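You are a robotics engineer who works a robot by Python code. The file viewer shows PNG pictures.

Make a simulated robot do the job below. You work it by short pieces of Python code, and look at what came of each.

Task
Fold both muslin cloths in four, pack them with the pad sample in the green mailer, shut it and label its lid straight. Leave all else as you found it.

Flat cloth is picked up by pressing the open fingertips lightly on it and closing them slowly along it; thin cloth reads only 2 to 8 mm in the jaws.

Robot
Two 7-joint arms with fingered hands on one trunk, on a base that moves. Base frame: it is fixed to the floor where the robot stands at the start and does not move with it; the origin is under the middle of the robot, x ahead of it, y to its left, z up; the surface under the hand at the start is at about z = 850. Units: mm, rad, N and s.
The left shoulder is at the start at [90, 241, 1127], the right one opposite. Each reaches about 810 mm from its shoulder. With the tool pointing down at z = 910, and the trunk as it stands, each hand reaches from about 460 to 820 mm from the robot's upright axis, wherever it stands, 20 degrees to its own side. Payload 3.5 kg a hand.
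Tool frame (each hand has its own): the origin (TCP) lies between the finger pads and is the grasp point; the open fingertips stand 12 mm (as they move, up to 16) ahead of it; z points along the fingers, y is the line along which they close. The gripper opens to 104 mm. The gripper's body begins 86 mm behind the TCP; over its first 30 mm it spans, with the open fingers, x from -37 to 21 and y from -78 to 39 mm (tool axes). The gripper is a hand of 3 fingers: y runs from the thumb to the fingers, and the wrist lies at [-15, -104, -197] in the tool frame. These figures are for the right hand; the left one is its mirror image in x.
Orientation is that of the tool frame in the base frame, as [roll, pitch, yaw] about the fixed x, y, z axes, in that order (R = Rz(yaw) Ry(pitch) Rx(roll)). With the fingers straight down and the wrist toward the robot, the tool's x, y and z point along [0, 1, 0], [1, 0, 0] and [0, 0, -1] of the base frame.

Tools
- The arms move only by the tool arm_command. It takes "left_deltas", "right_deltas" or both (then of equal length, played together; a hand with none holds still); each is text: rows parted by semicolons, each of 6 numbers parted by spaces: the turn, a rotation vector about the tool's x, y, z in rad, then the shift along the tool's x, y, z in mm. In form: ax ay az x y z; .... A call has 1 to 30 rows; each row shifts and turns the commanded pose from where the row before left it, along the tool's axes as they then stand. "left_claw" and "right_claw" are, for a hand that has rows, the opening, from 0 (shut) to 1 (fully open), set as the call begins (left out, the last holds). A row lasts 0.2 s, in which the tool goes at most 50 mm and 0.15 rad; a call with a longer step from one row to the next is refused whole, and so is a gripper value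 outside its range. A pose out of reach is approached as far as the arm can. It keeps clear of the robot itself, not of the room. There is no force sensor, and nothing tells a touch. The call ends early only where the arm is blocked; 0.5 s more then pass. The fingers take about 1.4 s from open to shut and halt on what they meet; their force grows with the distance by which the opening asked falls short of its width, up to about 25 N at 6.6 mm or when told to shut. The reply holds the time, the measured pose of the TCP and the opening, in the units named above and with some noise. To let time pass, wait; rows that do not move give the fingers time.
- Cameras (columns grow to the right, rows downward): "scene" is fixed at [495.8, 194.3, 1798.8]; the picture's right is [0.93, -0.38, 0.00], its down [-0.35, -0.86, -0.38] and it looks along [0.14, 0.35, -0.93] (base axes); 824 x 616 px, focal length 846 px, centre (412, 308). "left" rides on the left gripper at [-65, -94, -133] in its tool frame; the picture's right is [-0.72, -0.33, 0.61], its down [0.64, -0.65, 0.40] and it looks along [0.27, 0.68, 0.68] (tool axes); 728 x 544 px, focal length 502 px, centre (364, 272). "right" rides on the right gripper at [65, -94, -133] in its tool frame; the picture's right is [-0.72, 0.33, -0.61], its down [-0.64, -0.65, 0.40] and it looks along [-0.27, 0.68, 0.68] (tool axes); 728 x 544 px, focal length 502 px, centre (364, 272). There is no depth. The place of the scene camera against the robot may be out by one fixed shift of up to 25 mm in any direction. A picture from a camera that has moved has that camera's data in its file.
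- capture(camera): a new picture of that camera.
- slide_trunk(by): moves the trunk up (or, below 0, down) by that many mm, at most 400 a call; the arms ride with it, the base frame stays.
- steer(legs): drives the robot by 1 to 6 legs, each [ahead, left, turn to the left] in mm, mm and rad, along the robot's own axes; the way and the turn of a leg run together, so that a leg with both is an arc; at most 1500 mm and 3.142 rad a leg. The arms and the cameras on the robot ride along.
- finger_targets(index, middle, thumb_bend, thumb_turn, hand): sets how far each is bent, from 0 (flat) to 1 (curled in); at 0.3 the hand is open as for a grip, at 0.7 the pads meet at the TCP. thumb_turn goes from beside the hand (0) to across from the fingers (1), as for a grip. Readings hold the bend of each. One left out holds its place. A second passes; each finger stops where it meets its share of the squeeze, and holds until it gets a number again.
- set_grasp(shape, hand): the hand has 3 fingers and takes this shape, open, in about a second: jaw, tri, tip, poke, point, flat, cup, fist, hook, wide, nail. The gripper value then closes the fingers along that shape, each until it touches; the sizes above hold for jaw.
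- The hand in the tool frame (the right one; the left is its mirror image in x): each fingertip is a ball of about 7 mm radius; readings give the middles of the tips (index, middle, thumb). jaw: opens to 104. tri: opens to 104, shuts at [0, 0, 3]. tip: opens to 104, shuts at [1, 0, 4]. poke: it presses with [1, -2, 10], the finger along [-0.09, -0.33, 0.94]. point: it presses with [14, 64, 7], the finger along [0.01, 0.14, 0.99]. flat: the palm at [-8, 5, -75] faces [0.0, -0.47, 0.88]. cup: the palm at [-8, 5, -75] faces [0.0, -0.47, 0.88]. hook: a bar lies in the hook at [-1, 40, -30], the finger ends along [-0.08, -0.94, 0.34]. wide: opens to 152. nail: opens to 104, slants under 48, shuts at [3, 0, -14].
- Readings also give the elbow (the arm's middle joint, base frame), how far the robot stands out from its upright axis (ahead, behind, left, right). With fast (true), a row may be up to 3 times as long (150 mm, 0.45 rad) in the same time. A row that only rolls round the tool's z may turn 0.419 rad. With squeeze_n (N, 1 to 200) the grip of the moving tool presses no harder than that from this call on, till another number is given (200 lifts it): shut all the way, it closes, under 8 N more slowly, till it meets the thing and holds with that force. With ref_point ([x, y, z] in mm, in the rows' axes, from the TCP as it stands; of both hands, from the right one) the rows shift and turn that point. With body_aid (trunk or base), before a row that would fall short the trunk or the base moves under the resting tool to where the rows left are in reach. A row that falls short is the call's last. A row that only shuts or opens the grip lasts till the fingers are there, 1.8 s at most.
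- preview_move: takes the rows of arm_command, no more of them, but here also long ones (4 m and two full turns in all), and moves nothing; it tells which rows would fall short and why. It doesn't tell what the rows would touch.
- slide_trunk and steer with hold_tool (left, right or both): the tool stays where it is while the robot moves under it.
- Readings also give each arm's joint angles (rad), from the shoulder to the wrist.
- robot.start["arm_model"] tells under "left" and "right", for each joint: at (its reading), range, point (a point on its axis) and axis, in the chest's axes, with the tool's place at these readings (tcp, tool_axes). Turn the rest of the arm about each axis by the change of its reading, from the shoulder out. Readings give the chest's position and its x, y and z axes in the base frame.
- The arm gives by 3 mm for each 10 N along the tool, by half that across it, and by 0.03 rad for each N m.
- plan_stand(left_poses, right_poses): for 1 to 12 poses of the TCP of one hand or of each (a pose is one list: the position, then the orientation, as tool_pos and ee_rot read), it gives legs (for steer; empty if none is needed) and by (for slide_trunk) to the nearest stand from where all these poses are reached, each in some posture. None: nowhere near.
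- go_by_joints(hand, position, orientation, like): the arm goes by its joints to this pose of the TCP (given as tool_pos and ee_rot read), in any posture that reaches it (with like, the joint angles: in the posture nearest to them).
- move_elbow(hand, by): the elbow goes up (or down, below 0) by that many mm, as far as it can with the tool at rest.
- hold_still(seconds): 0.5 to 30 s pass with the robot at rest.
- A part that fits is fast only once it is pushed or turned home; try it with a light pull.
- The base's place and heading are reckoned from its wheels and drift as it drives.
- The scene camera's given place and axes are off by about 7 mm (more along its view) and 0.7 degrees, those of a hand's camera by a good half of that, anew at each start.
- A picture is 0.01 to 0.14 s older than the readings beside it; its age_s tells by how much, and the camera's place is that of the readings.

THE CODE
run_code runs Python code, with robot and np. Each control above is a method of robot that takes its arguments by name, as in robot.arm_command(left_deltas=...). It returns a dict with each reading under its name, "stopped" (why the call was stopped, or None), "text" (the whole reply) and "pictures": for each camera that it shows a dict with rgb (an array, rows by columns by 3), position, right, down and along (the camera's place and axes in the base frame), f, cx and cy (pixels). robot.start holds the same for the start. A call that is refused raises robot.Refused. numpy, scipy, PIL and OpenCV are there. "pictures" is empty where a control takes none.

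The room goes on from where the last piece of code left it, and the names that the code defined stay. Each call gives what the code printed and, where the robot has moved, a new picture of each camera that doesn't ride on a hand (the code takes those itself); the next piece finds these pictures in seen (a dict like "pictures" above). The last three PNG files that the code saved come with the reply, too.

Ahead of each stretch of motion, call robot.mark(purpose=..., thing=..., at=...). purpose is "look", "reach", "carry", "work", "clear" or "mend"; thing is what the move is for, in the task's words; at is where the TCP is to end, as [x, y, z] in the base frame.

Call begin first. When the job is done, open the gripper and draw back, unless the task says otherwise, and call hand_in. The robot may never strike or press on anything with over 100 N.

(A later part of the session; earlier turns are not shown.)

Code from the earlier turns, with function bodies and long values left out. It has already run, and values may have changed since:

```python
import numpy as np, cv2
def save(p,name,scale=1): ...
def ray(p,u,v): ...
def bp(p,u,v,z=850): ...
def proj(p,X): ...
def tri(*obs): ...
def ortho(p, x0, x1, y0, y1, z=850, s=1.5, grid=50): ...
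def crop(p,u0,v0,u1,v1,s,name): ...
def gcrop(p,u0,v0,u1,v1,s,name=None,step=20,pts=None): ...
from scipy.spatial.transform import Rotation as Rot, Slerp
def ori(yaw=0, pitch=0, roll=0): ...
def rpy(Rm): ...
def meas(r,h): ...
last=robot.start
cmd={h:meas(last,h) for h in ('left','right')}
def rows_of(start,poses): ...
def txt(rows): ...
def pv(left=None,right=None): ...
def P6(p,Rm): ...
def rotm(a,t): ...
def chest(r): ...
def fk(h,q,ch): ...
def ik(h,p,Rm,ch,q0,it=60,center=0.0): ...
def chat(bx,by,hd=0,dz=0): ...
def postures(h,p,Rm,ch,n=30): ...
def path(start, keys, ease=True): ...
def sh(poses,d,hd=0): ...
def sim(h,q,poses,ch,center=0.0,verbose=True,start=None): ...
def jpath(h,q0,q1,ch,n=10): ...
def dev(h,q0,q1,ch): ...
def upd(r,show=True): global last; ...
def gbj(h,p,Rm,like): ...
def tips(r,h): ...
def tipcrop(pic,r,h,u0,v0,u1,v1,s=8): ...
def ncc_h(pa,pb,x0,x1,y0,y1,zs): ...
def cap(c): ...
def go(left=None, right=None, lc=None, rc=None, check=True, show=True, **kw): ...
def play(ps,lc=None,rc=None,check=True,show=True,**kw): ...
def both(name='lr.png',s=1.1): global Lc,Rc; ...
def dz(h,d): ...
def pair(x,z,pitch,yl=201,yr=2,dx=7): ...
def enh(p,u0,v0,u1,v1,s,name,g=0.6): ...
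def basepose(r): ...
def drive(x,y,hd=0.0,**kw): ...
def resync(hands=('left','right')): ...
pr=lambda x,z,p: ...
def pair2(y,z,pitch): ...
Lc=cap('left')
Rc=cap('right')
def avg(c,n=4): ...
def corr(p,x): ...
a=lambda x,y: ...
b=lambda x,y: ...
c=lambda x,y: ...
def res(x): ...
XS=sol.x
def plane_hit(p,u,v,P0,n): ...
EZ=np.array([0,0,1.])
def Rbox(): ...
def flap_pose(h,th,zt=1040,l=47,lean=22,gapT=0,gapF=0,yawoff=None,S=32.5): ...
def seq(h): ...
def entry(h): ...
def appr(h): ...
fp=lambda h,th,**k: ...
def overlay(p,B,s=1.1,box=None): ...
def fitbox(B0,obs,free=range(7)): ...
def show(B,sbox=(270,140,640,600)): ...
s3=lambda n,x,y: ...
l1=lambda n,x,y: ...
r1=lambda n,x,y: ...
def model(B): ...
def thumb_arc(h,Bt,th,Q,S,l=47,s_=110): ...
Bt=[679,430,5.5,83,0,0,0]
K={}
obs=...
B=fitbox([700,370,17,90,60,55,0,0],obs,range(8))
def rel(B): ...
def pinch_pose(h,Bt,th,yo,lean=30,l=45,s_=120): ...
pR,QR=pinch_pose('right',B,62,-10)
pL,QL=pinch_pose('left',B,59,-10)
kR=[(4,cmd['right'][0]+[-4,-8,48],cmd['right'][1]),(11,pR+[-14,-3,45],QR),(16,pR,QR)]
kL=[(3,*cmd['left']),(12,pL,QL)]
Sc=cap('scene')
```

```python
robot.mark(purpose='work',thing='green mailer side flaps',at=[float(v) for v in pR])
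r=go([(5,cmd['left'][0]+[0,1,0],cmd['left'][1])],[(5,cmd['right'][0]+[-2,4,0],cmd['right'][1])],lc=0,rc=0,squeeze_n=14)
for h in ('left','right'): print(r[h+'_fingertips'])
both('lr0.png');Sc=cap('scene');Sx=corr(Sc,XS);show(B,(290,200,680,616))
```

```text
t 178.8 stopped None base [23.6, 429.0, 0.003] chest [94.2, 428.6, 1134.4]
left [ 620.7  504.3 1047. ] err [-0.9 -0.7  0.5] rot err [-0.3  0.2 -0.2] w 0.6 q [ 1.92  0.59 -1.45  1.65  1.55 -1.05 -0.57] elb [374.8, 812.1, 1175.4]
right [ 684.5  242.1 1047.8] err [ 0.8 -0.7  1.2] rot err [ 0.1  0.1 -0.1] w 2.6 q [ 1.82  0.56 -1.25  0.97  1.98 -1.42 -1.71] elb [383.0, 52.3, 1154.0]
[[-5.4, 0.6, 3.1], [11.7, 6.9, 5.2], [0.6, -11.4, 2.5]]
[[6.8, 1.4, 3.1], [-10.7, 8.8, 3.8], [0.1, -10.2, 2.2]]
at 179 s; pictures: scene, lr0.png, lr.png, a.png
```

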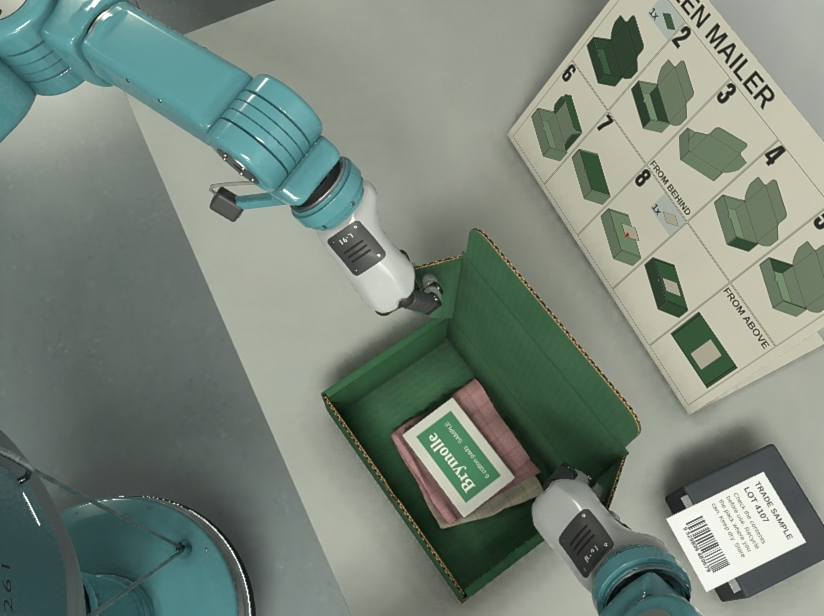

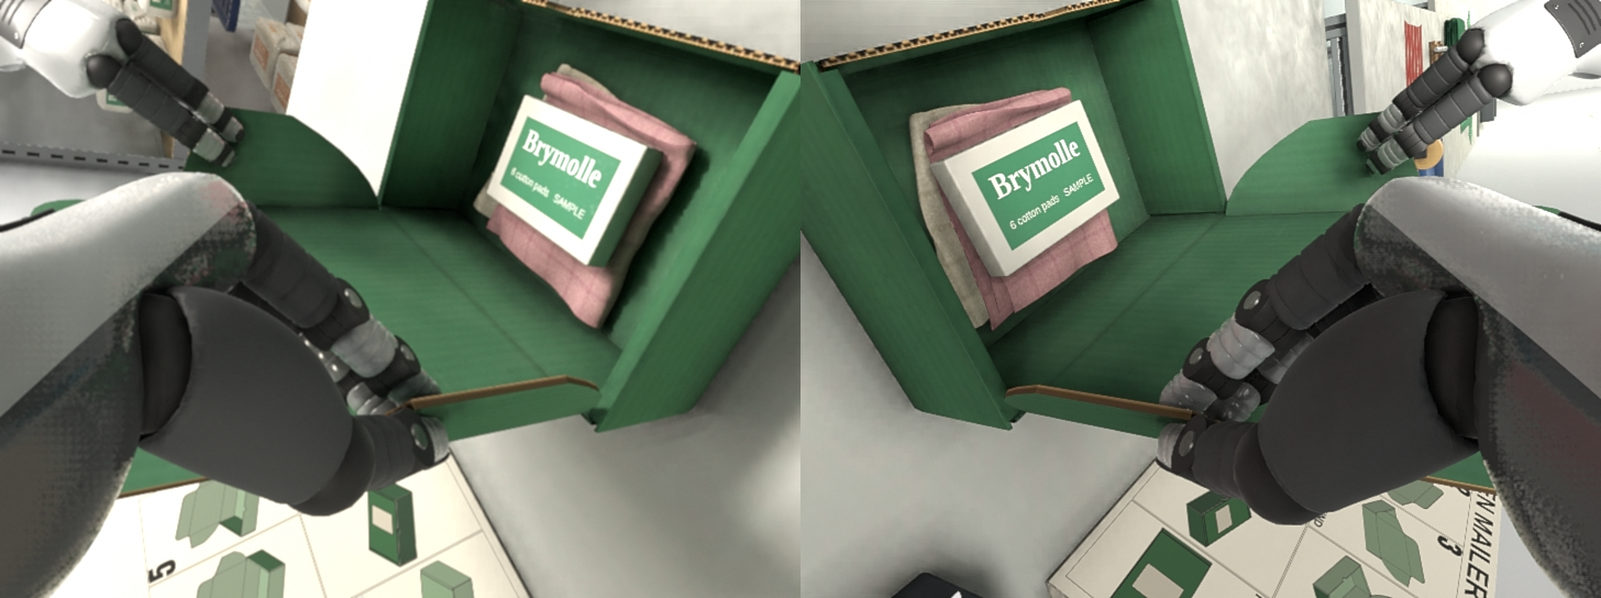

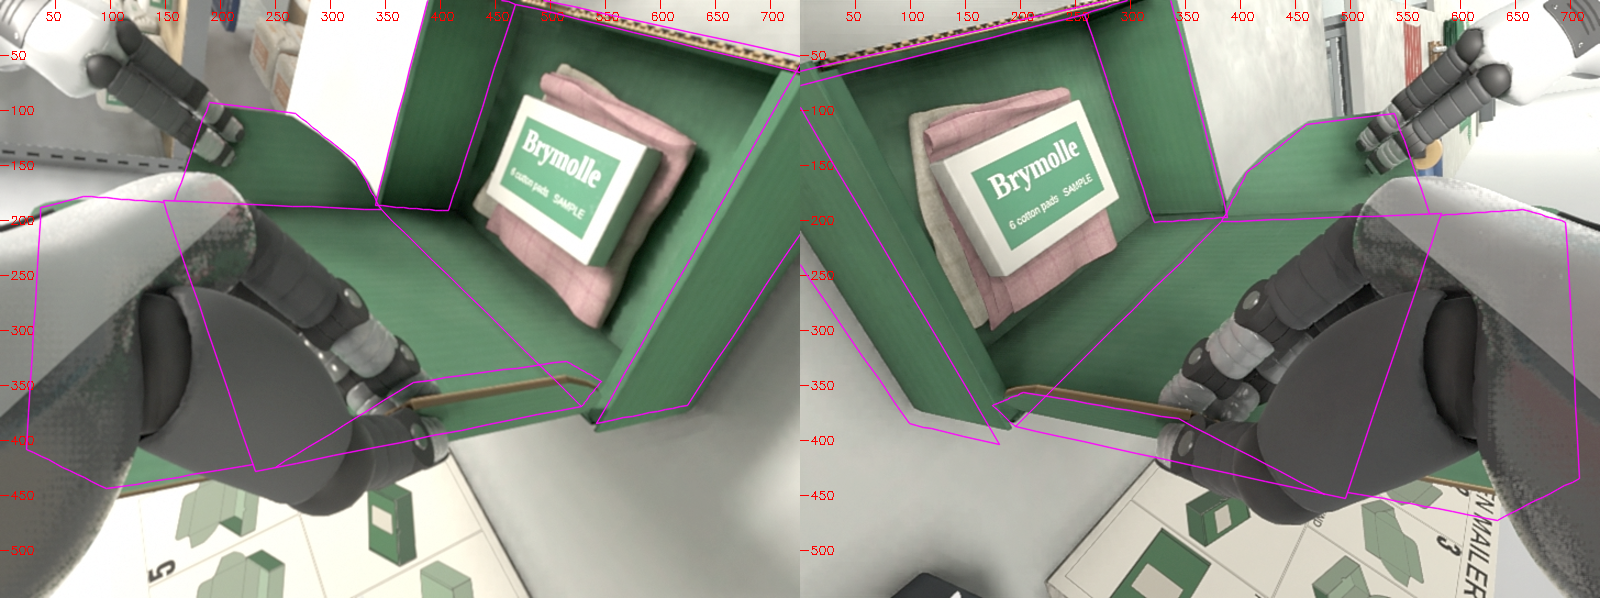

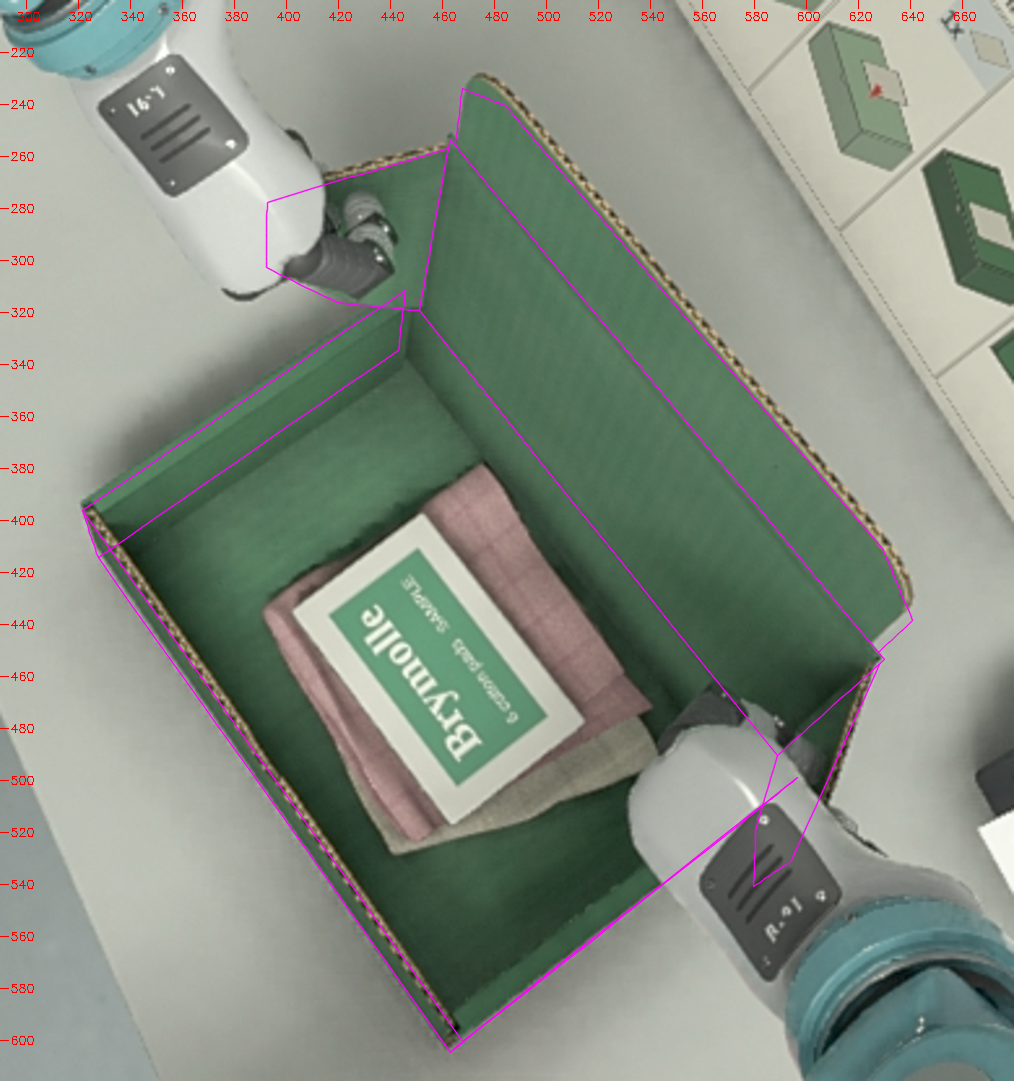

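```python
B0=np.array([693,382,14,91.5,60,60,0,0]);B1=np.array([664,428,4.1,89.5,115,115,0,0])
def pp(h,f):
    Bt=B0+(B1-B0)*f;return pinch_pose(h,Bt,Bt[4],-10+42*f,l=48)
ps={}
for h in ('left','right'):
    off=cmd[h][0]-pp(h,0)[0];print(h,off)
    fs=[(1-np.cos(np.pi*k/20))/2 for k in range(1,21)]+[1,1]
    ps[h]=[(pp(h,f)[0]+off-[0,0,1.0*f],pp(h,f)[1]) for f in fs]
robot.mark(purpose='work',thing='green mailer side flaps',at=[float(v) for v in ps['right'][-1][0]])
r=play(ps)
both('lr0.png');Sc=cap('scene');Sx=corr(Sc,XS);show(B1)
```

```text
left [ 2.85 -1.02 -0.08]
right [-1.97  5.1  -0.05]
t 183.4 stopped None base [23.6, 429.0, 0.003] chest [94.1, 428.4, 1134.8]
left [ 613.9  516.  1045.6] err [ 0.3 -0.6  0.7] rot err [ 0.3  0.1 -0.2] w 0.0 q [ 1.83  0.74 -1.44  1.97  1.   -0.95  0.3 ] elb [352.0, 856.0, 1149.9]
right [ 622.4  334.8 1046.5] err [ 0.3 -2.   1.6] rot err [-0.1 -0.2 -0.1] w 2.4 q [ 1.8   0.78 -1.4   1.89  1.19 -0.84  0.02] elb [347.7, -2.8, 1141.9]
at 183 s; pictures: scene, lr0.png, lr.png, a.png
```

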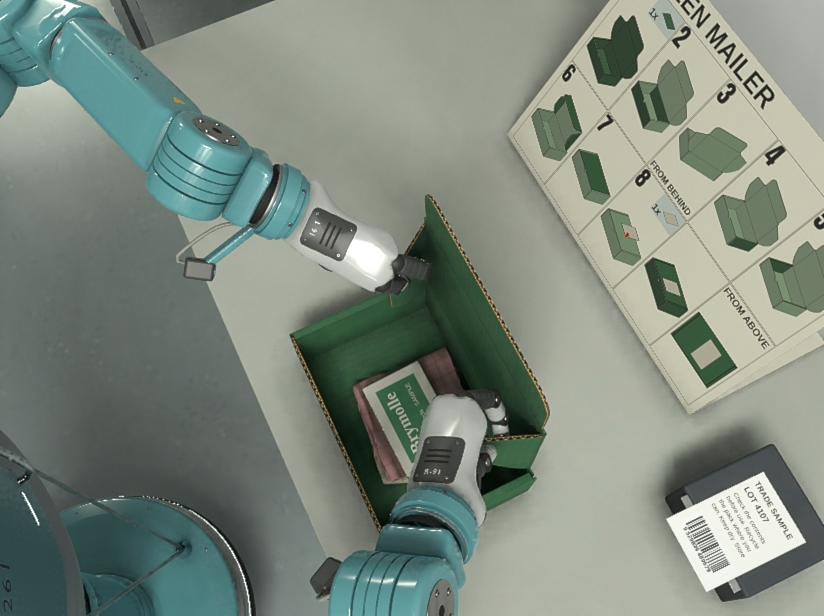

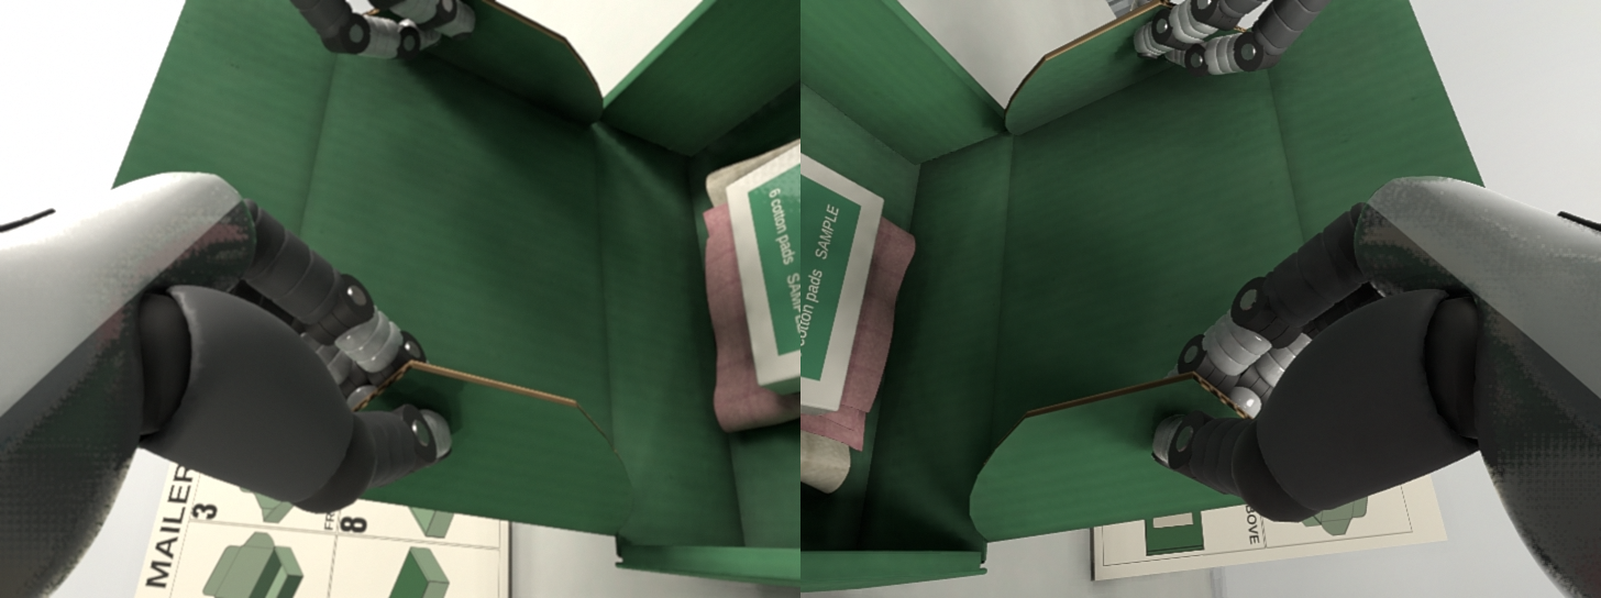

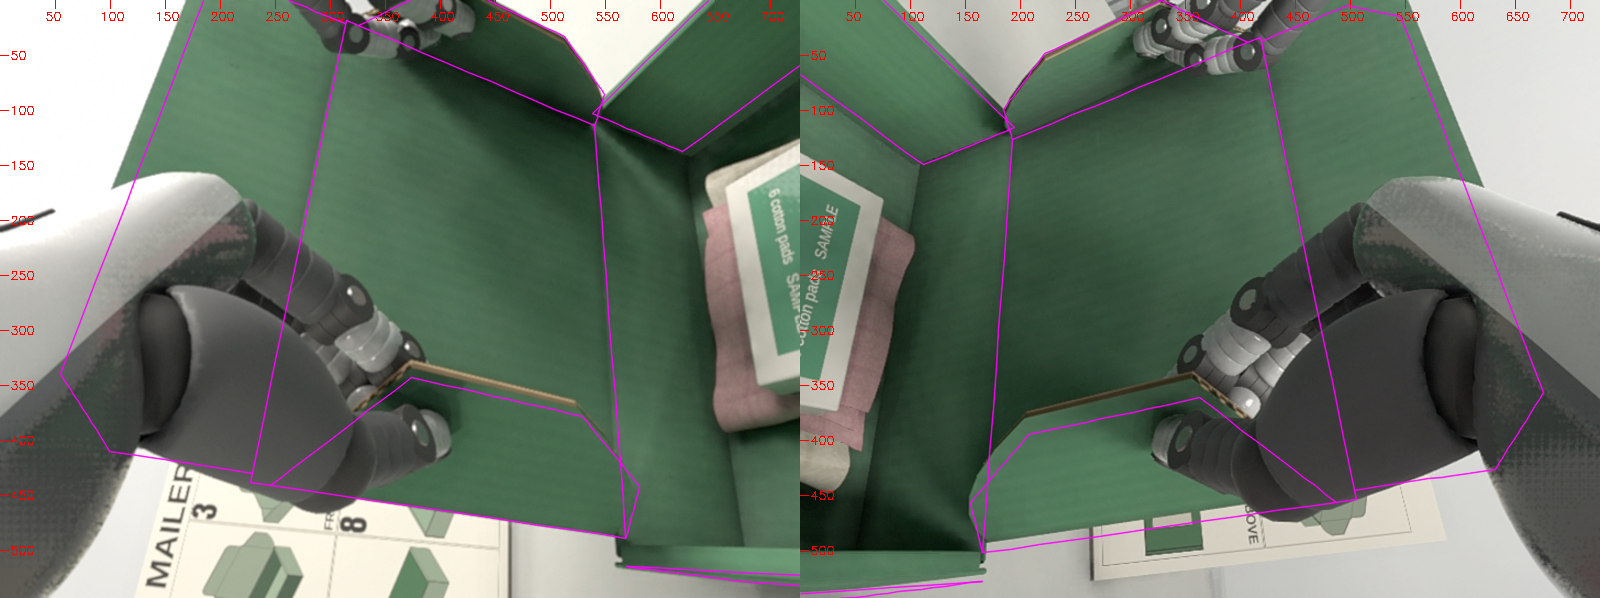

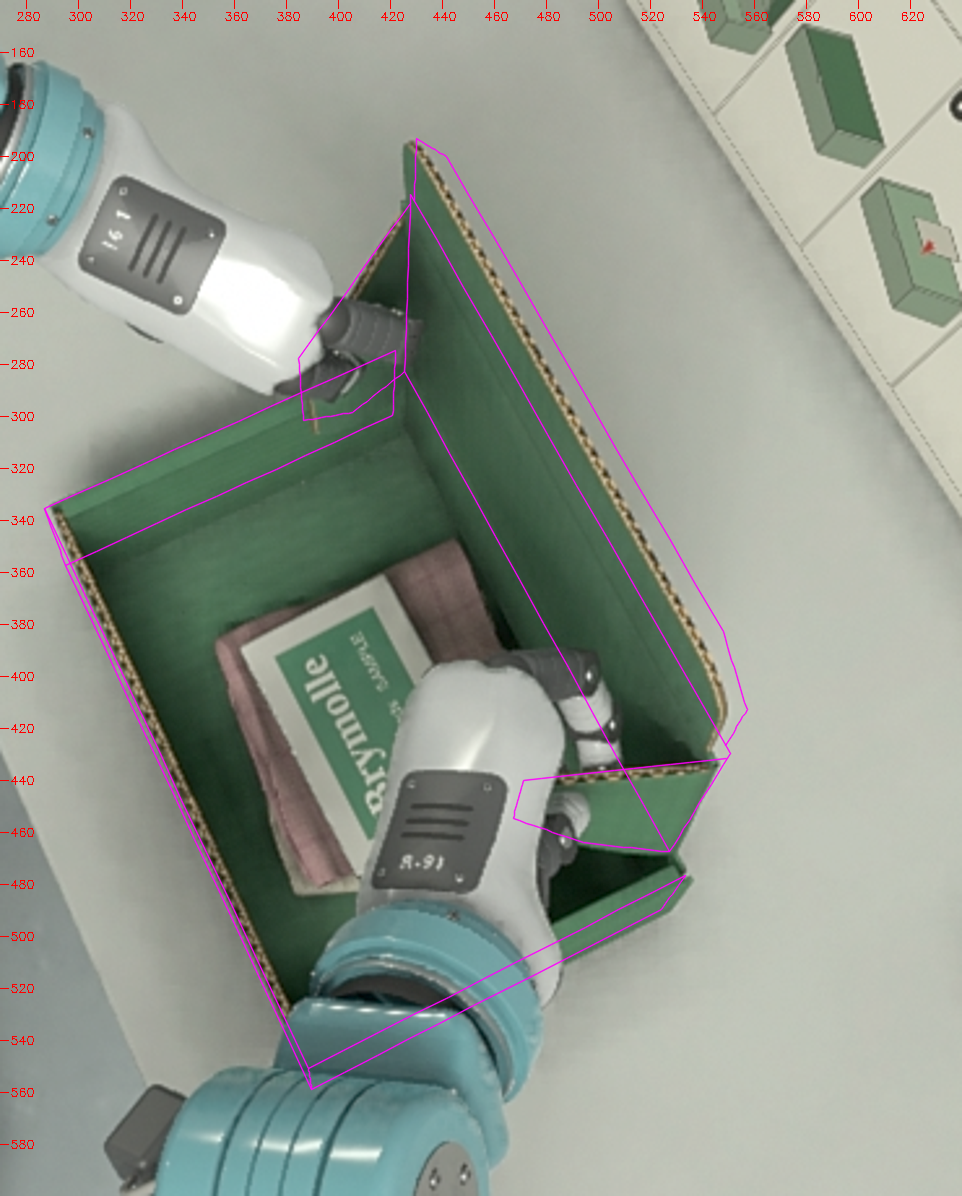

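```python
B1=np.array([666,427,4.3,87.5,115,115,0,0])
K={h:[(5,*pinch_pose(h,B1,101,14,l=50))] for h in ('left','right')}
r=go(K['left'],K['right'],lc=.42,rc=.42)
both('lr0.png');Sc=cap('scene');Sx=corr(Sc,XS);Bg=B1.copy();Bg[4:6]=95;show(Bg)
```

```text
t 184.9 stopped None base [23.6, 429.0, 0.003] chest [93.3, 428.6, 1137.3]
left [ 599.1  526.  1044.6] err [-2.1 -0.6  0.9] rot err [-0.1 -0.1  0. ] w 53.9 q [ 1.88  0.78 -1.47  1.91  1.33 -0.88 -0.18] elb [341.8, 860.9, 1165.4]
right [ 616.3  317.4 1045. ] err [-0.6 -1.5  1.3] rot err [-0.   0.1  0.1] w 47.8 q [ 1.82  0.79 -1.4   1.77  1.58 -0.87 -0.57] elb [347.5, -4.6, 1153.4]
at 186 s; pictures: scene, lr0.png, lr.png, a.png
```

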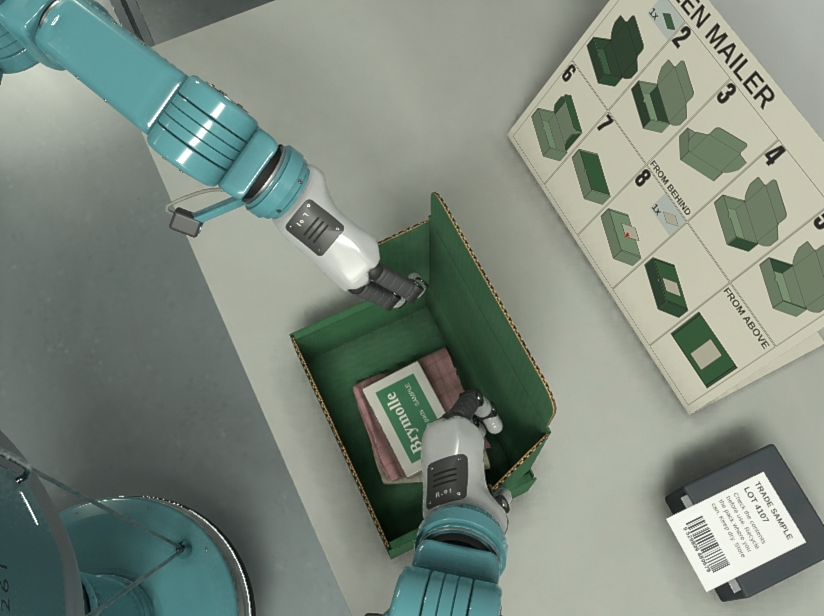

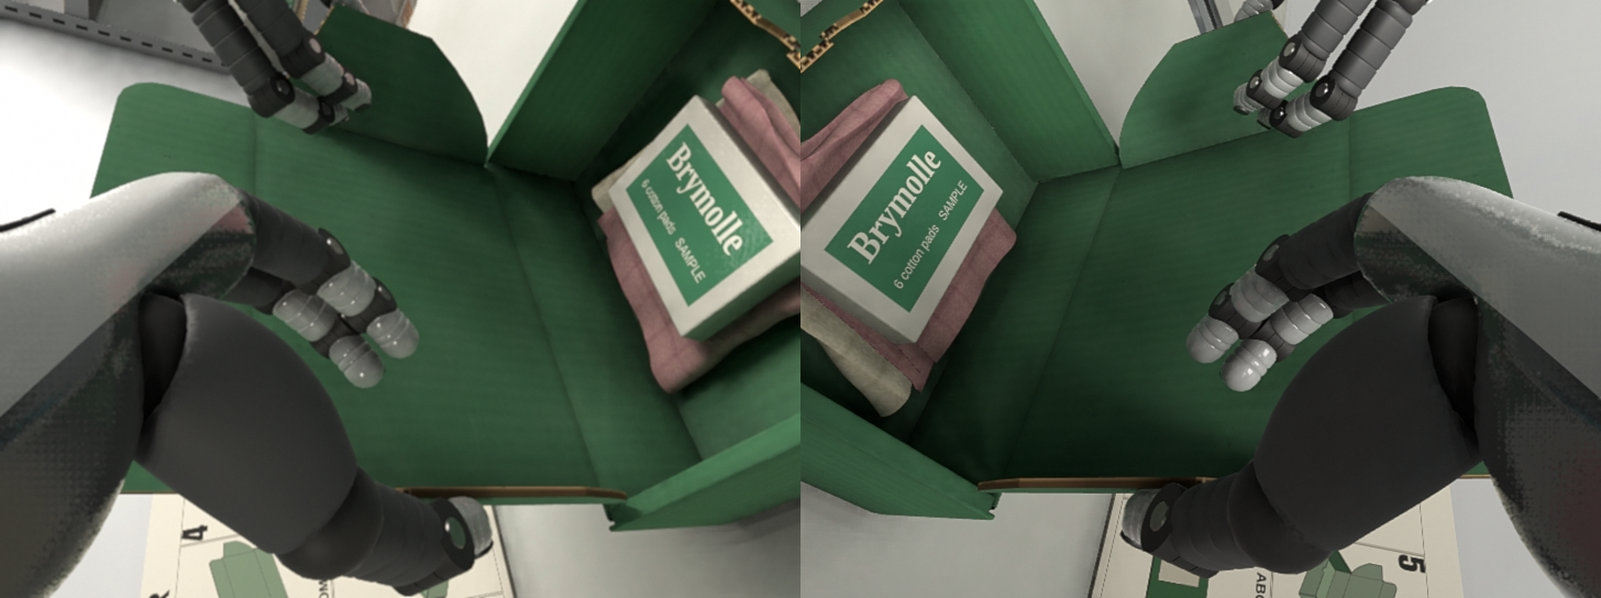

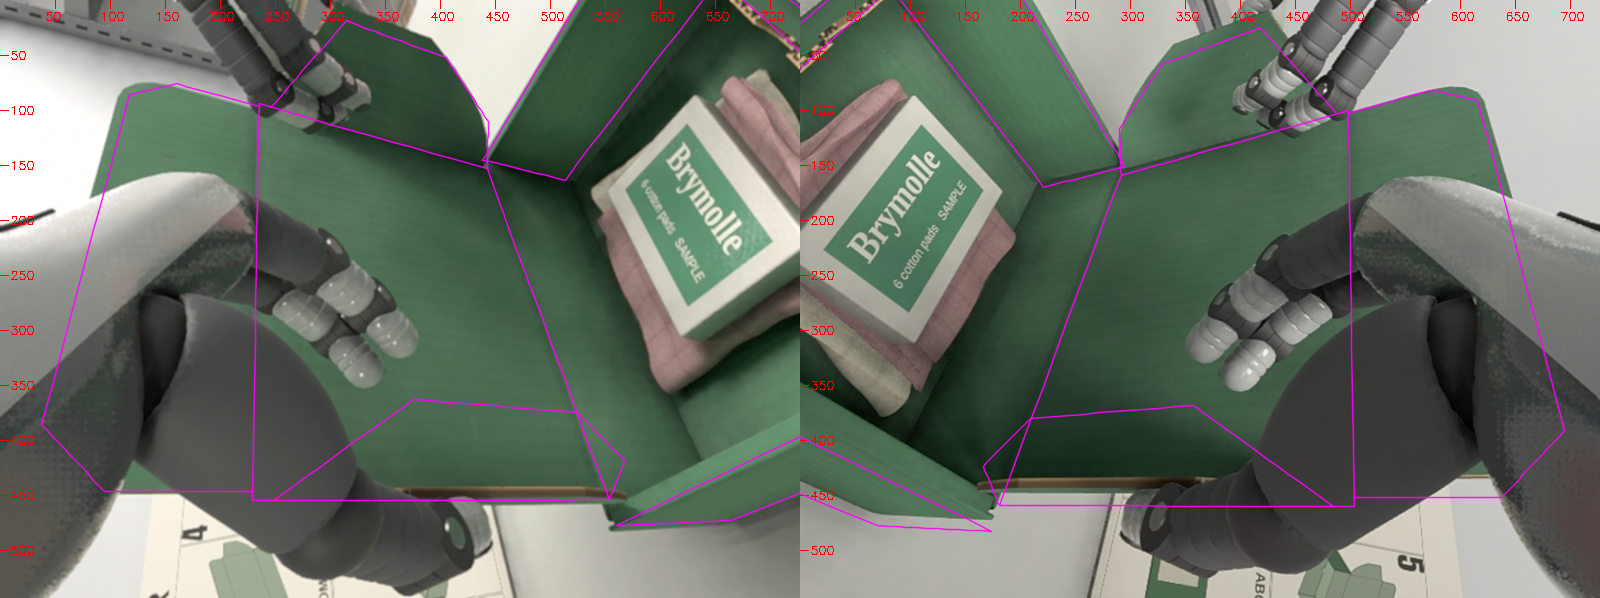

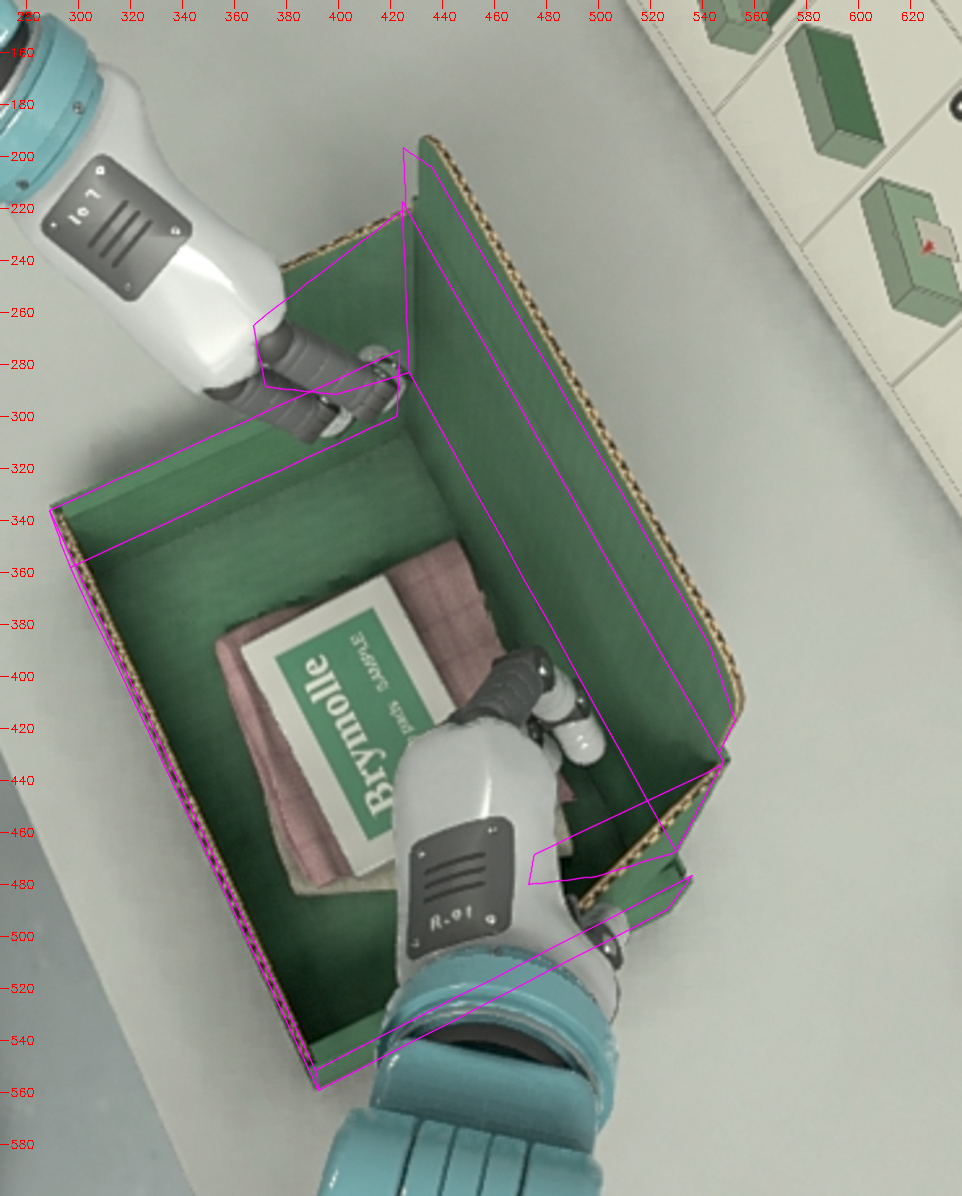

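```python
s26=lambda n,x,y:(Sx,n,270+x/2.6,140+y/2.6)
obs=[s26('FLt',52,507),s26('lidL',416,199),s26('lidR',729,760),s26(('rootL','tipL'),285,269),s26(('rootR','tipR'),585,904),s26(('FLt','FRt'),300,1040),s26('BRt',693,882),s26(('t2L','t2R'),480,205),s26(('t2L','t2R'),700,600),
 l1('c2L',590,491),l1('hR',487,165),l1('tipR',338,6),l1('c2R',432,39),r1('c2L',1174,44),r1('tipL',1270,11),r1('hL',1120,166),r1('c2R',1012,483)]
B=fitbox([666,427,4.3,89,78,78,0,0],obs,range(7));rel(B)
M=model(B)
for h,n in (('left','L'),('right','R')):
    nn=np.cross(M['es'],M['d'+n]);print(h,'thumb to flap',abs((tips(last,h)[2]-M['h'+n])@nn),last[h+'_fingertips'],last[h+'_bend'])
enh(Lc,330,400,600,544,5,'a.png',.7);enh(Rc,150,400,420,544,5,'b.png',.7)
```

```text
B [664.3 426.4   4.1  89.1  75.6  75.5  -1.2   0. ] rms 1.53
left s 118.6 a -40.1 b 53.1
left s 127.2 a -36.4 b 38.5
left s 115.7 a 27.5 b 64.0
right s 119.5 a -39.7 b 51.5
right s 126.9 a -35.2 b 37.1
right s 115.6 a 25.5 b 60.7
left thumb to flap 10.706968824867547 [[-6.3, 27.4, 4.8], [11.1, 28.0, 4.4], [-0.3, -40.8, 2.0]] [0.54, 0.54, 0.45, 1.0]
right thumb to flap 9.406312074492142 [[6.4, 28.3, 4.1], [-10.4, 27.7, 4.6], [0.6, -37.4, 2.9]] [0.53, 0.54, 0.5, 1.0]
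at 186 s; pictures: a.png, b.png
```

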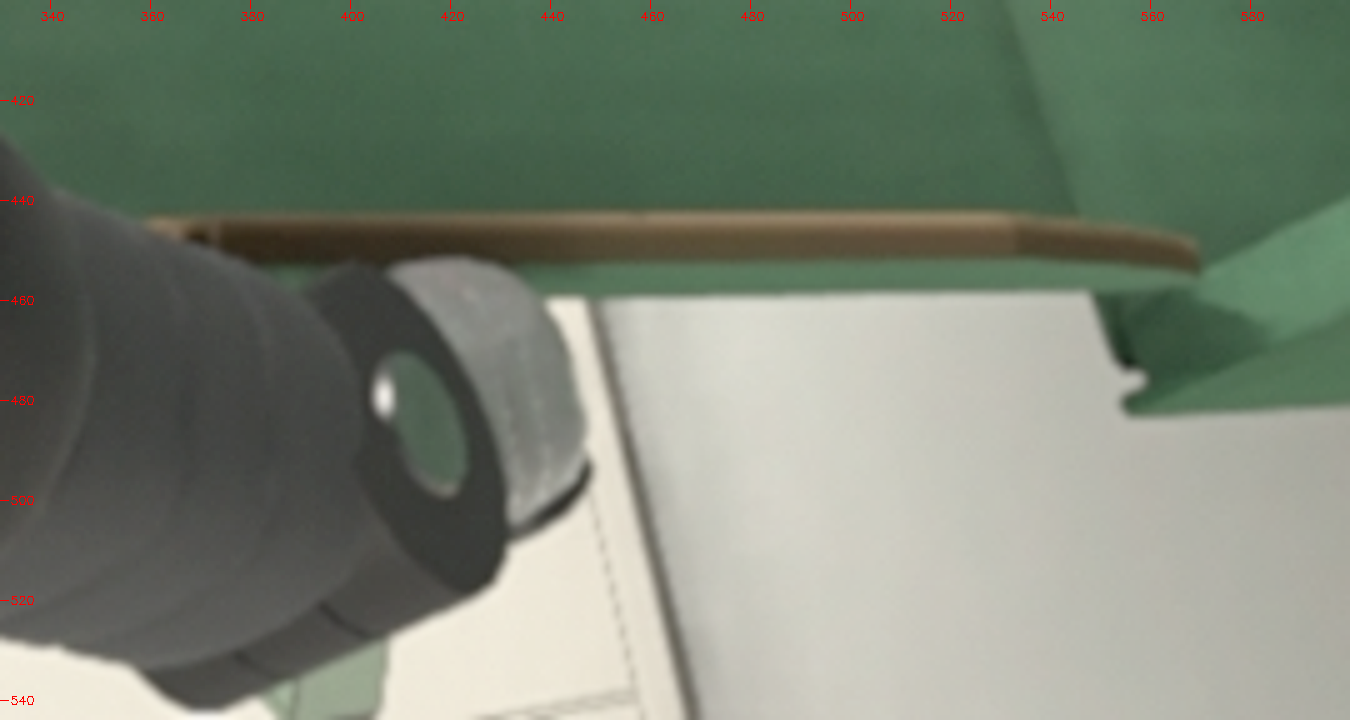

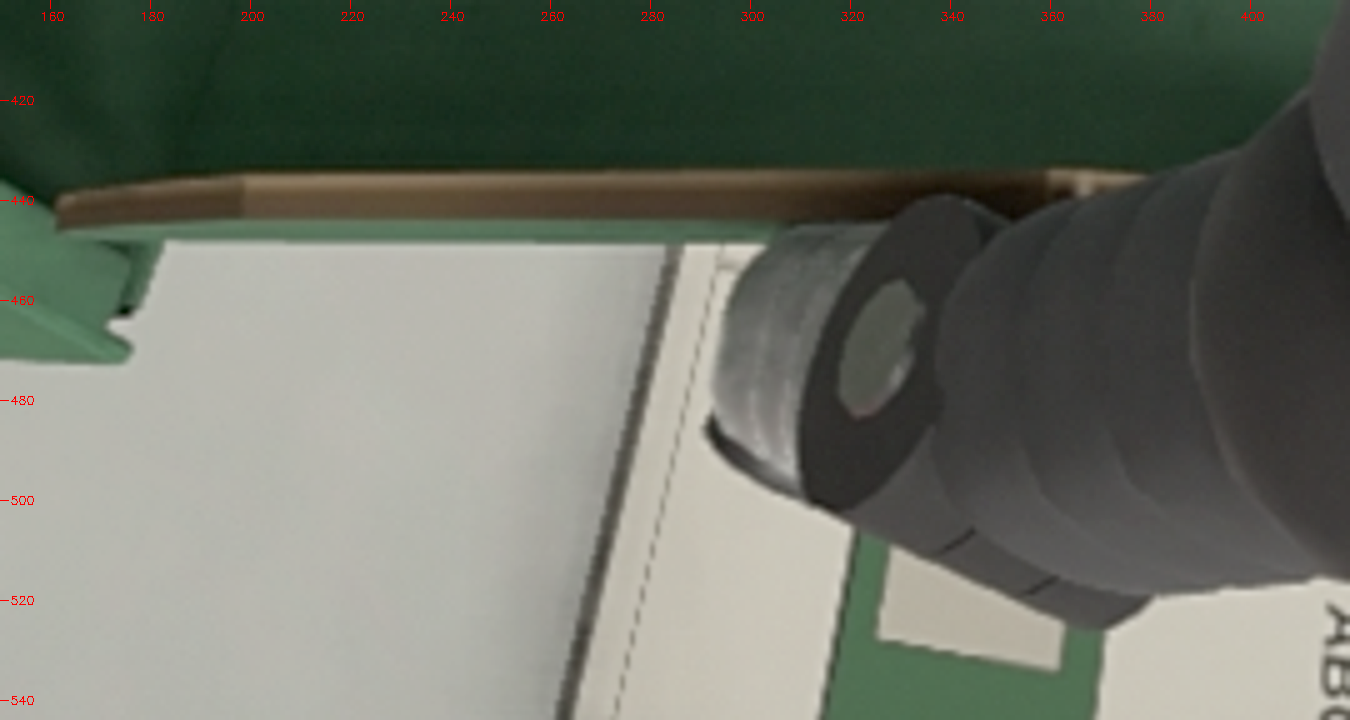

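```python
K={h:[(6,*pinch_pose(h,B,72,-4,l=47))] for h in ('left','right')}
r=go(K['left'],K['right'])
both('lr0.png');Sc=cap('scene');Sx=corr(Sc,XS);Bg=B.copy();Bg[4:6]=70;show(Bg)
for h in ('left','right'): print(r[h+'_fingertips'])
```

```text
t 187.3 stopped None base [23.6, 429.0, 0.003] chest [93.1, 428.7, 1137.3]
left [ 603.   551.3 1045.5] err [-2.2  0.2  0.5] rot err [-0.   0.2 -0.1] w 44.4 q [ 1.88  0.77 -1.43  1.74  1.67 -1.01 -0.75] elb [343.3, 857.6, 1166.4]
right [ 623.6  293.7 1046.3] err [-0.2 -0.8  1.3] rot err [ 0.2 -0.1  0. ] w 43.1 q [ 1.81  0.75 -1.34  1.58  1.81 -1.08 -1.07] elb [350.8, 2.6, 1151.6]
[[-6.6, 29.2, 4.6], [11.6, 29.2, 3.6], [-0.2, -30.2, 2.2]]
[[6.9, 28.7, 3.8], [-10.5, 29.3, 3.4], [0.0, -30.1, 3.6]]
at 187 s; pictures: scene, lr0.png, lr.png, a.png
```

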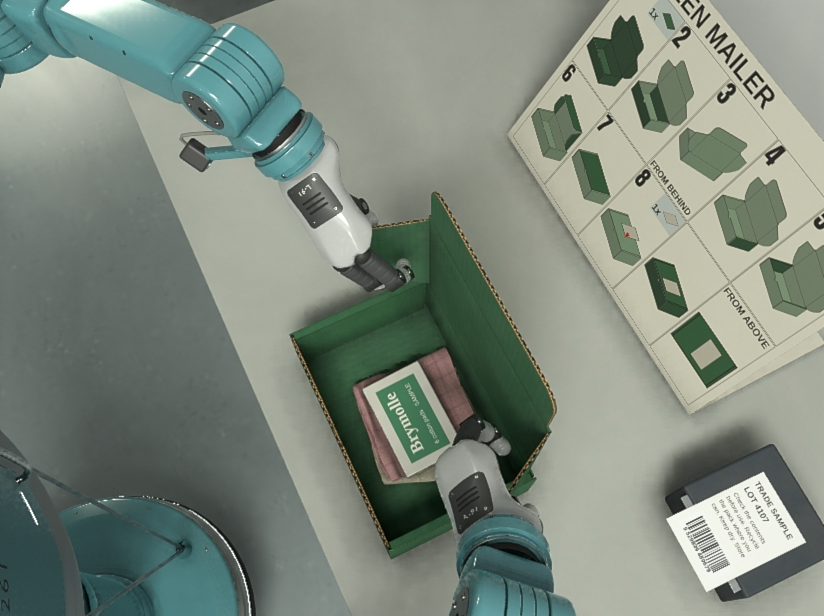

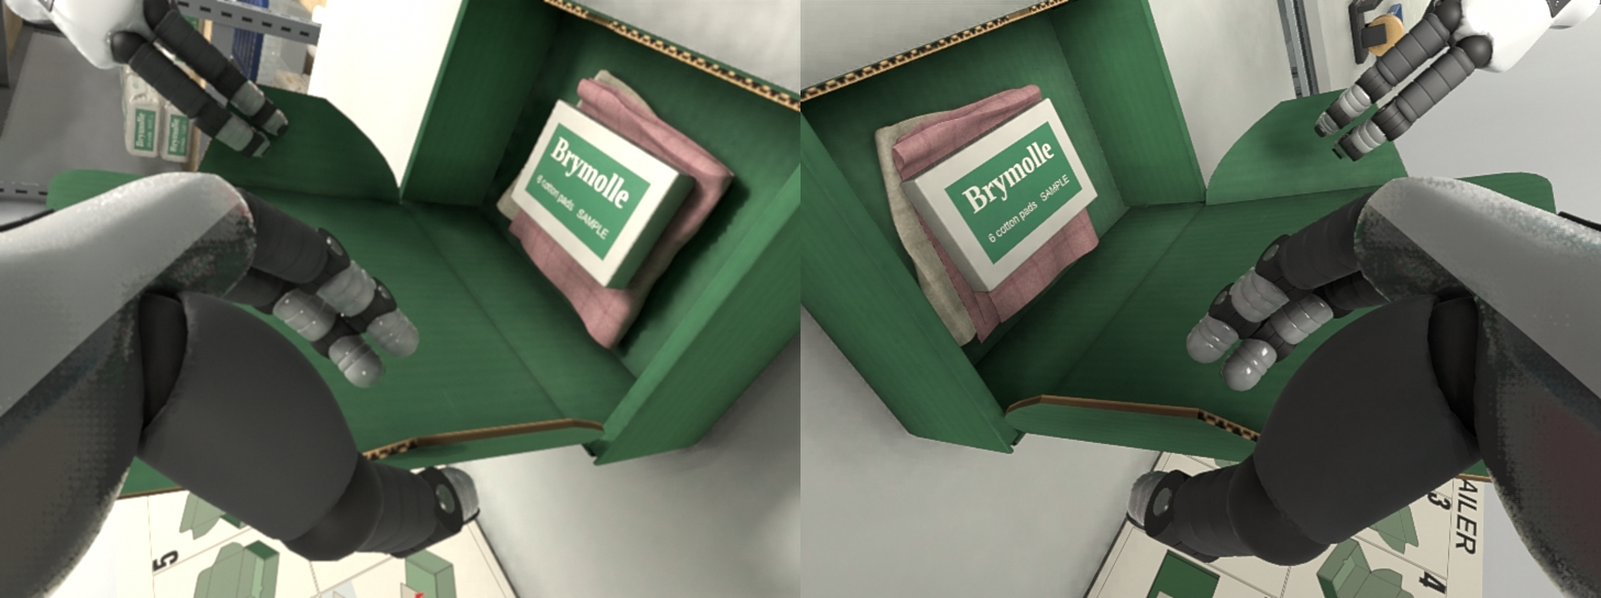

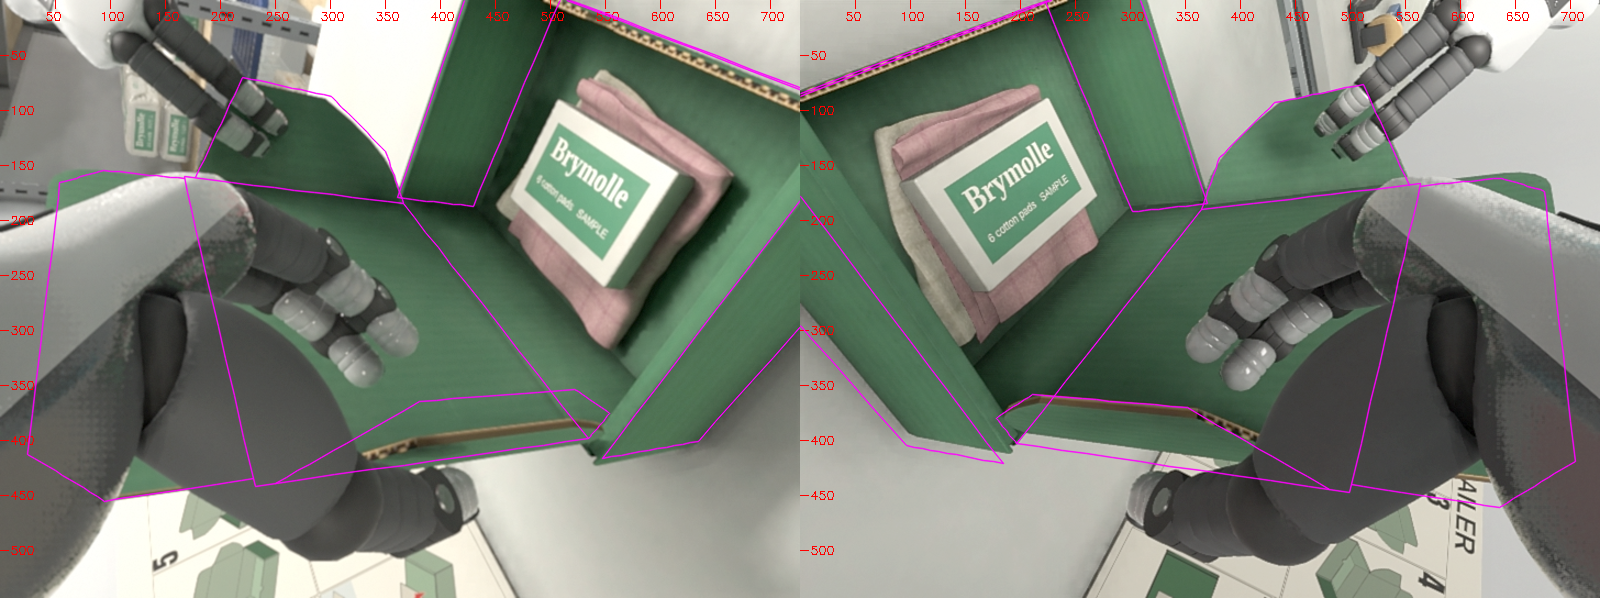

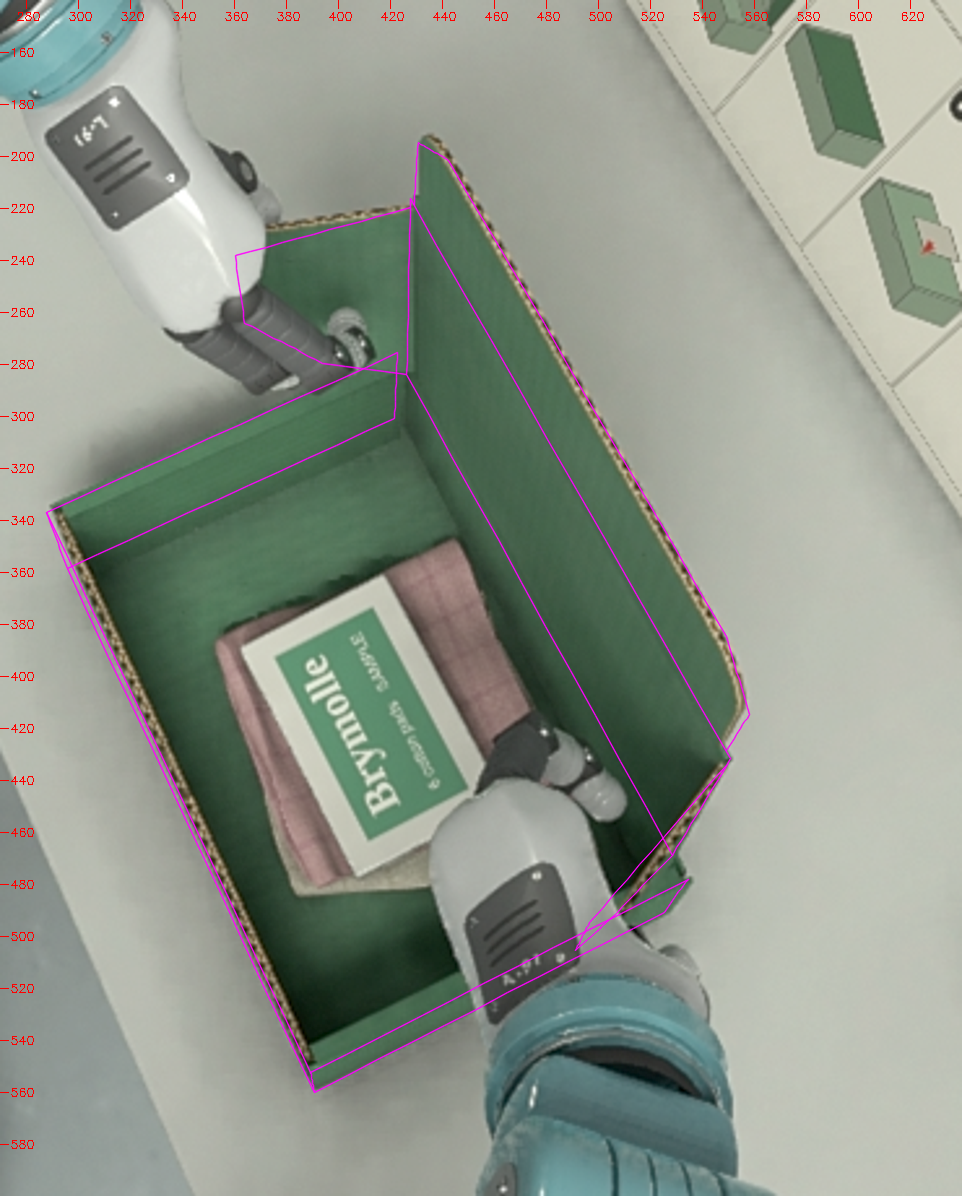

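```python
B[4:6]=[62,66]
robot.mark(purpose='work',thing='green mailer side flaps',at=[float(v) for v in cmd['right'][0]])
pL,QL=pinch_pose('left',B,64,-6,l=47);pR,QR=pinch_pose('right',B,68,-6,l=47)
r=go([(4,pL,QL)],[(4,pR+[0,3,0],QR)],lc=0,rc=0,squeeze_n=14)
for h in ('left','right'): print(r[h+'_fingertips'])
rel(B)
def sm(f): f=np.clip(f,0,1);return f*f*(3-2*f)
def close_path(h,n=28):
    th0={'left':64,'right':68}[h];off=cmd[h][0]-pinch_pose(h,B,th0,-6,l=47)[0];out=[]
    for k in range(1,n+1):
        f1=sm(k/9);f2=sm((k-7)/(n-7));Bt=B.copy();Bt[3]=B[3]+(35-B[3])*f2
        p,Q=pinch_pose(h,Bt,th0+(99-th0)*f1,-6+14*f1,lean=30+36*f2,l=47,s_=120-1.0*f2)
        out.append((p+off,Q))
    return out
ps={h:close_path(h) for h in ('left','right')}
ch=chest(last)
for h in ps: sim(h,last[h+'_joint angles'],ps[h][3::6],ch)
pv(ps['left'],ps['right']);both('lr0.png')
```

```text
t 188.6 stopped None base [23.6, 429.0, 0.003] chest [93.0, 428.7, 1137.3]
left [ 606.4  556.3 1045.8] err [-0.8 -1.1  0.8] rot err [-0.3 -0.1  0.1] w 17.1 q [ 1.88  0.78 -1.42  1.72  1.7  -1.02 -0.81] elb [347.2, 857.9, 1166.9]
right [ 624.9  294.  1046.4] err [-0.2 -0.5  1.5] rot err [ 0.1 -0.2 -0.2] w 7.8 q [ 1.82  0.73 -1.34  1.56  1.82 -1.1  -1.11] elb [353.0, 4.8, 1156.8]
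[[-6.1, 15.9, 3.7], [11.7, 12.5, 4.0], [-0.8, -17.7, 3.1]]
[[5.6, 5.5, 4.6], [-11.8, 12.2, 3.8], [0.5, -14.5, 3.2]]
left s 116.6 a 2.5 b 51.4
left s 125.1 a 4.1 b 35.5
left s 121.2 a 35.4 b 44.1
right s 117.1 a 8.3 b 50.1
right s 125.9 a -0.1 b 36.0
right s 121.8 a 27.7 b 44.6
   [ 604.  546. 1045.] [ 1.88  0.78 -1.44  1.78  1.61 -0.97 -0.64] e=0.000 elbow [ 345.  861. 1166.] wrist [ 512.  644. 1224.]
   [ 599.  528. 1042.] [ 1.88  0.78 -1.47  1.9   1.39 -0.88 -0.33] e=0.000 elbow [ 344.  862. 1165.] wrist [ 488.  626. 1210.]
   [ 565.  526. 1018.] [ 1.8   0.88 -1.51  2.21  0.9  -0.85 -0.03] e=0.000 elbow [ 326.  884. 1143.] wrist [ 421.  621. 1160.]
   [536. 524. 977.] [ 1.53  0.92 -1.55  2.42  0.22 -0.93  0.18] e=0.000 elbow [ 312.  892. 1087.] wrist [ 361.  617. 1079.]
   [529. 523. 954.] [ 1.36  0.92 -1.58  2.44 -0.12 -0.95  0.22] e=0.000 elbow [ 302.  892. 1054.] wrist [ 341.  616. 1034.]
   [ 622.  305. 1045.] [ 1.81  0.75 -1.35  1.63  1.77 -1.03 -0.96] e=0.000 elbow [ 352.    3. 1153.] wrist [ 544.  194. 1223.]
   [ 615.  319. 1042.] [ 1.81  0.79 -1.39  1.77  1.61 -0.89 -0.7 ] e=0.000 elbow [ 345.   -5. 1150.] wrist [ 518.  206. 1210.]
   [ 580.  317. 1018.] [ 1.73  0.95 -1.44  2.1   1.19 -0.71 -0.45] e=0.000 elbow [ 312.  -40. 1131.] wrist [ 451.  201. 1160.]
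   [552. 315. 977.] [ 1.42  1.05 -1.4   2.32  0.46 -0.61 -0.14] e=0.000 elbow [ 279.  -59. 1079.] wrist [ 391.  197. 1079.]
   [544. 314. 954.] [ 1.19  1.06 -1.34  2.35  0.09 -0.57 -0.04] e=0.000 elbow [ 261.  -61. 1046.] wrist [ 372.  196. 1034.]
every row is in reach
left fingertips at the last pose, as now bent (base frame): [[531.0, 510.0, 949.0], [537.0, 516.0, 964.0], [528.0, 539.0, 951.0]]
right fingertips at the last pose, as now bent (base frame): [[545.0, 319.0, 948.0], [552.0, 322.0, 964.0], [547.0, 301.0, 952.0]]
at 189 s; pictures: scene, lr0.png
```

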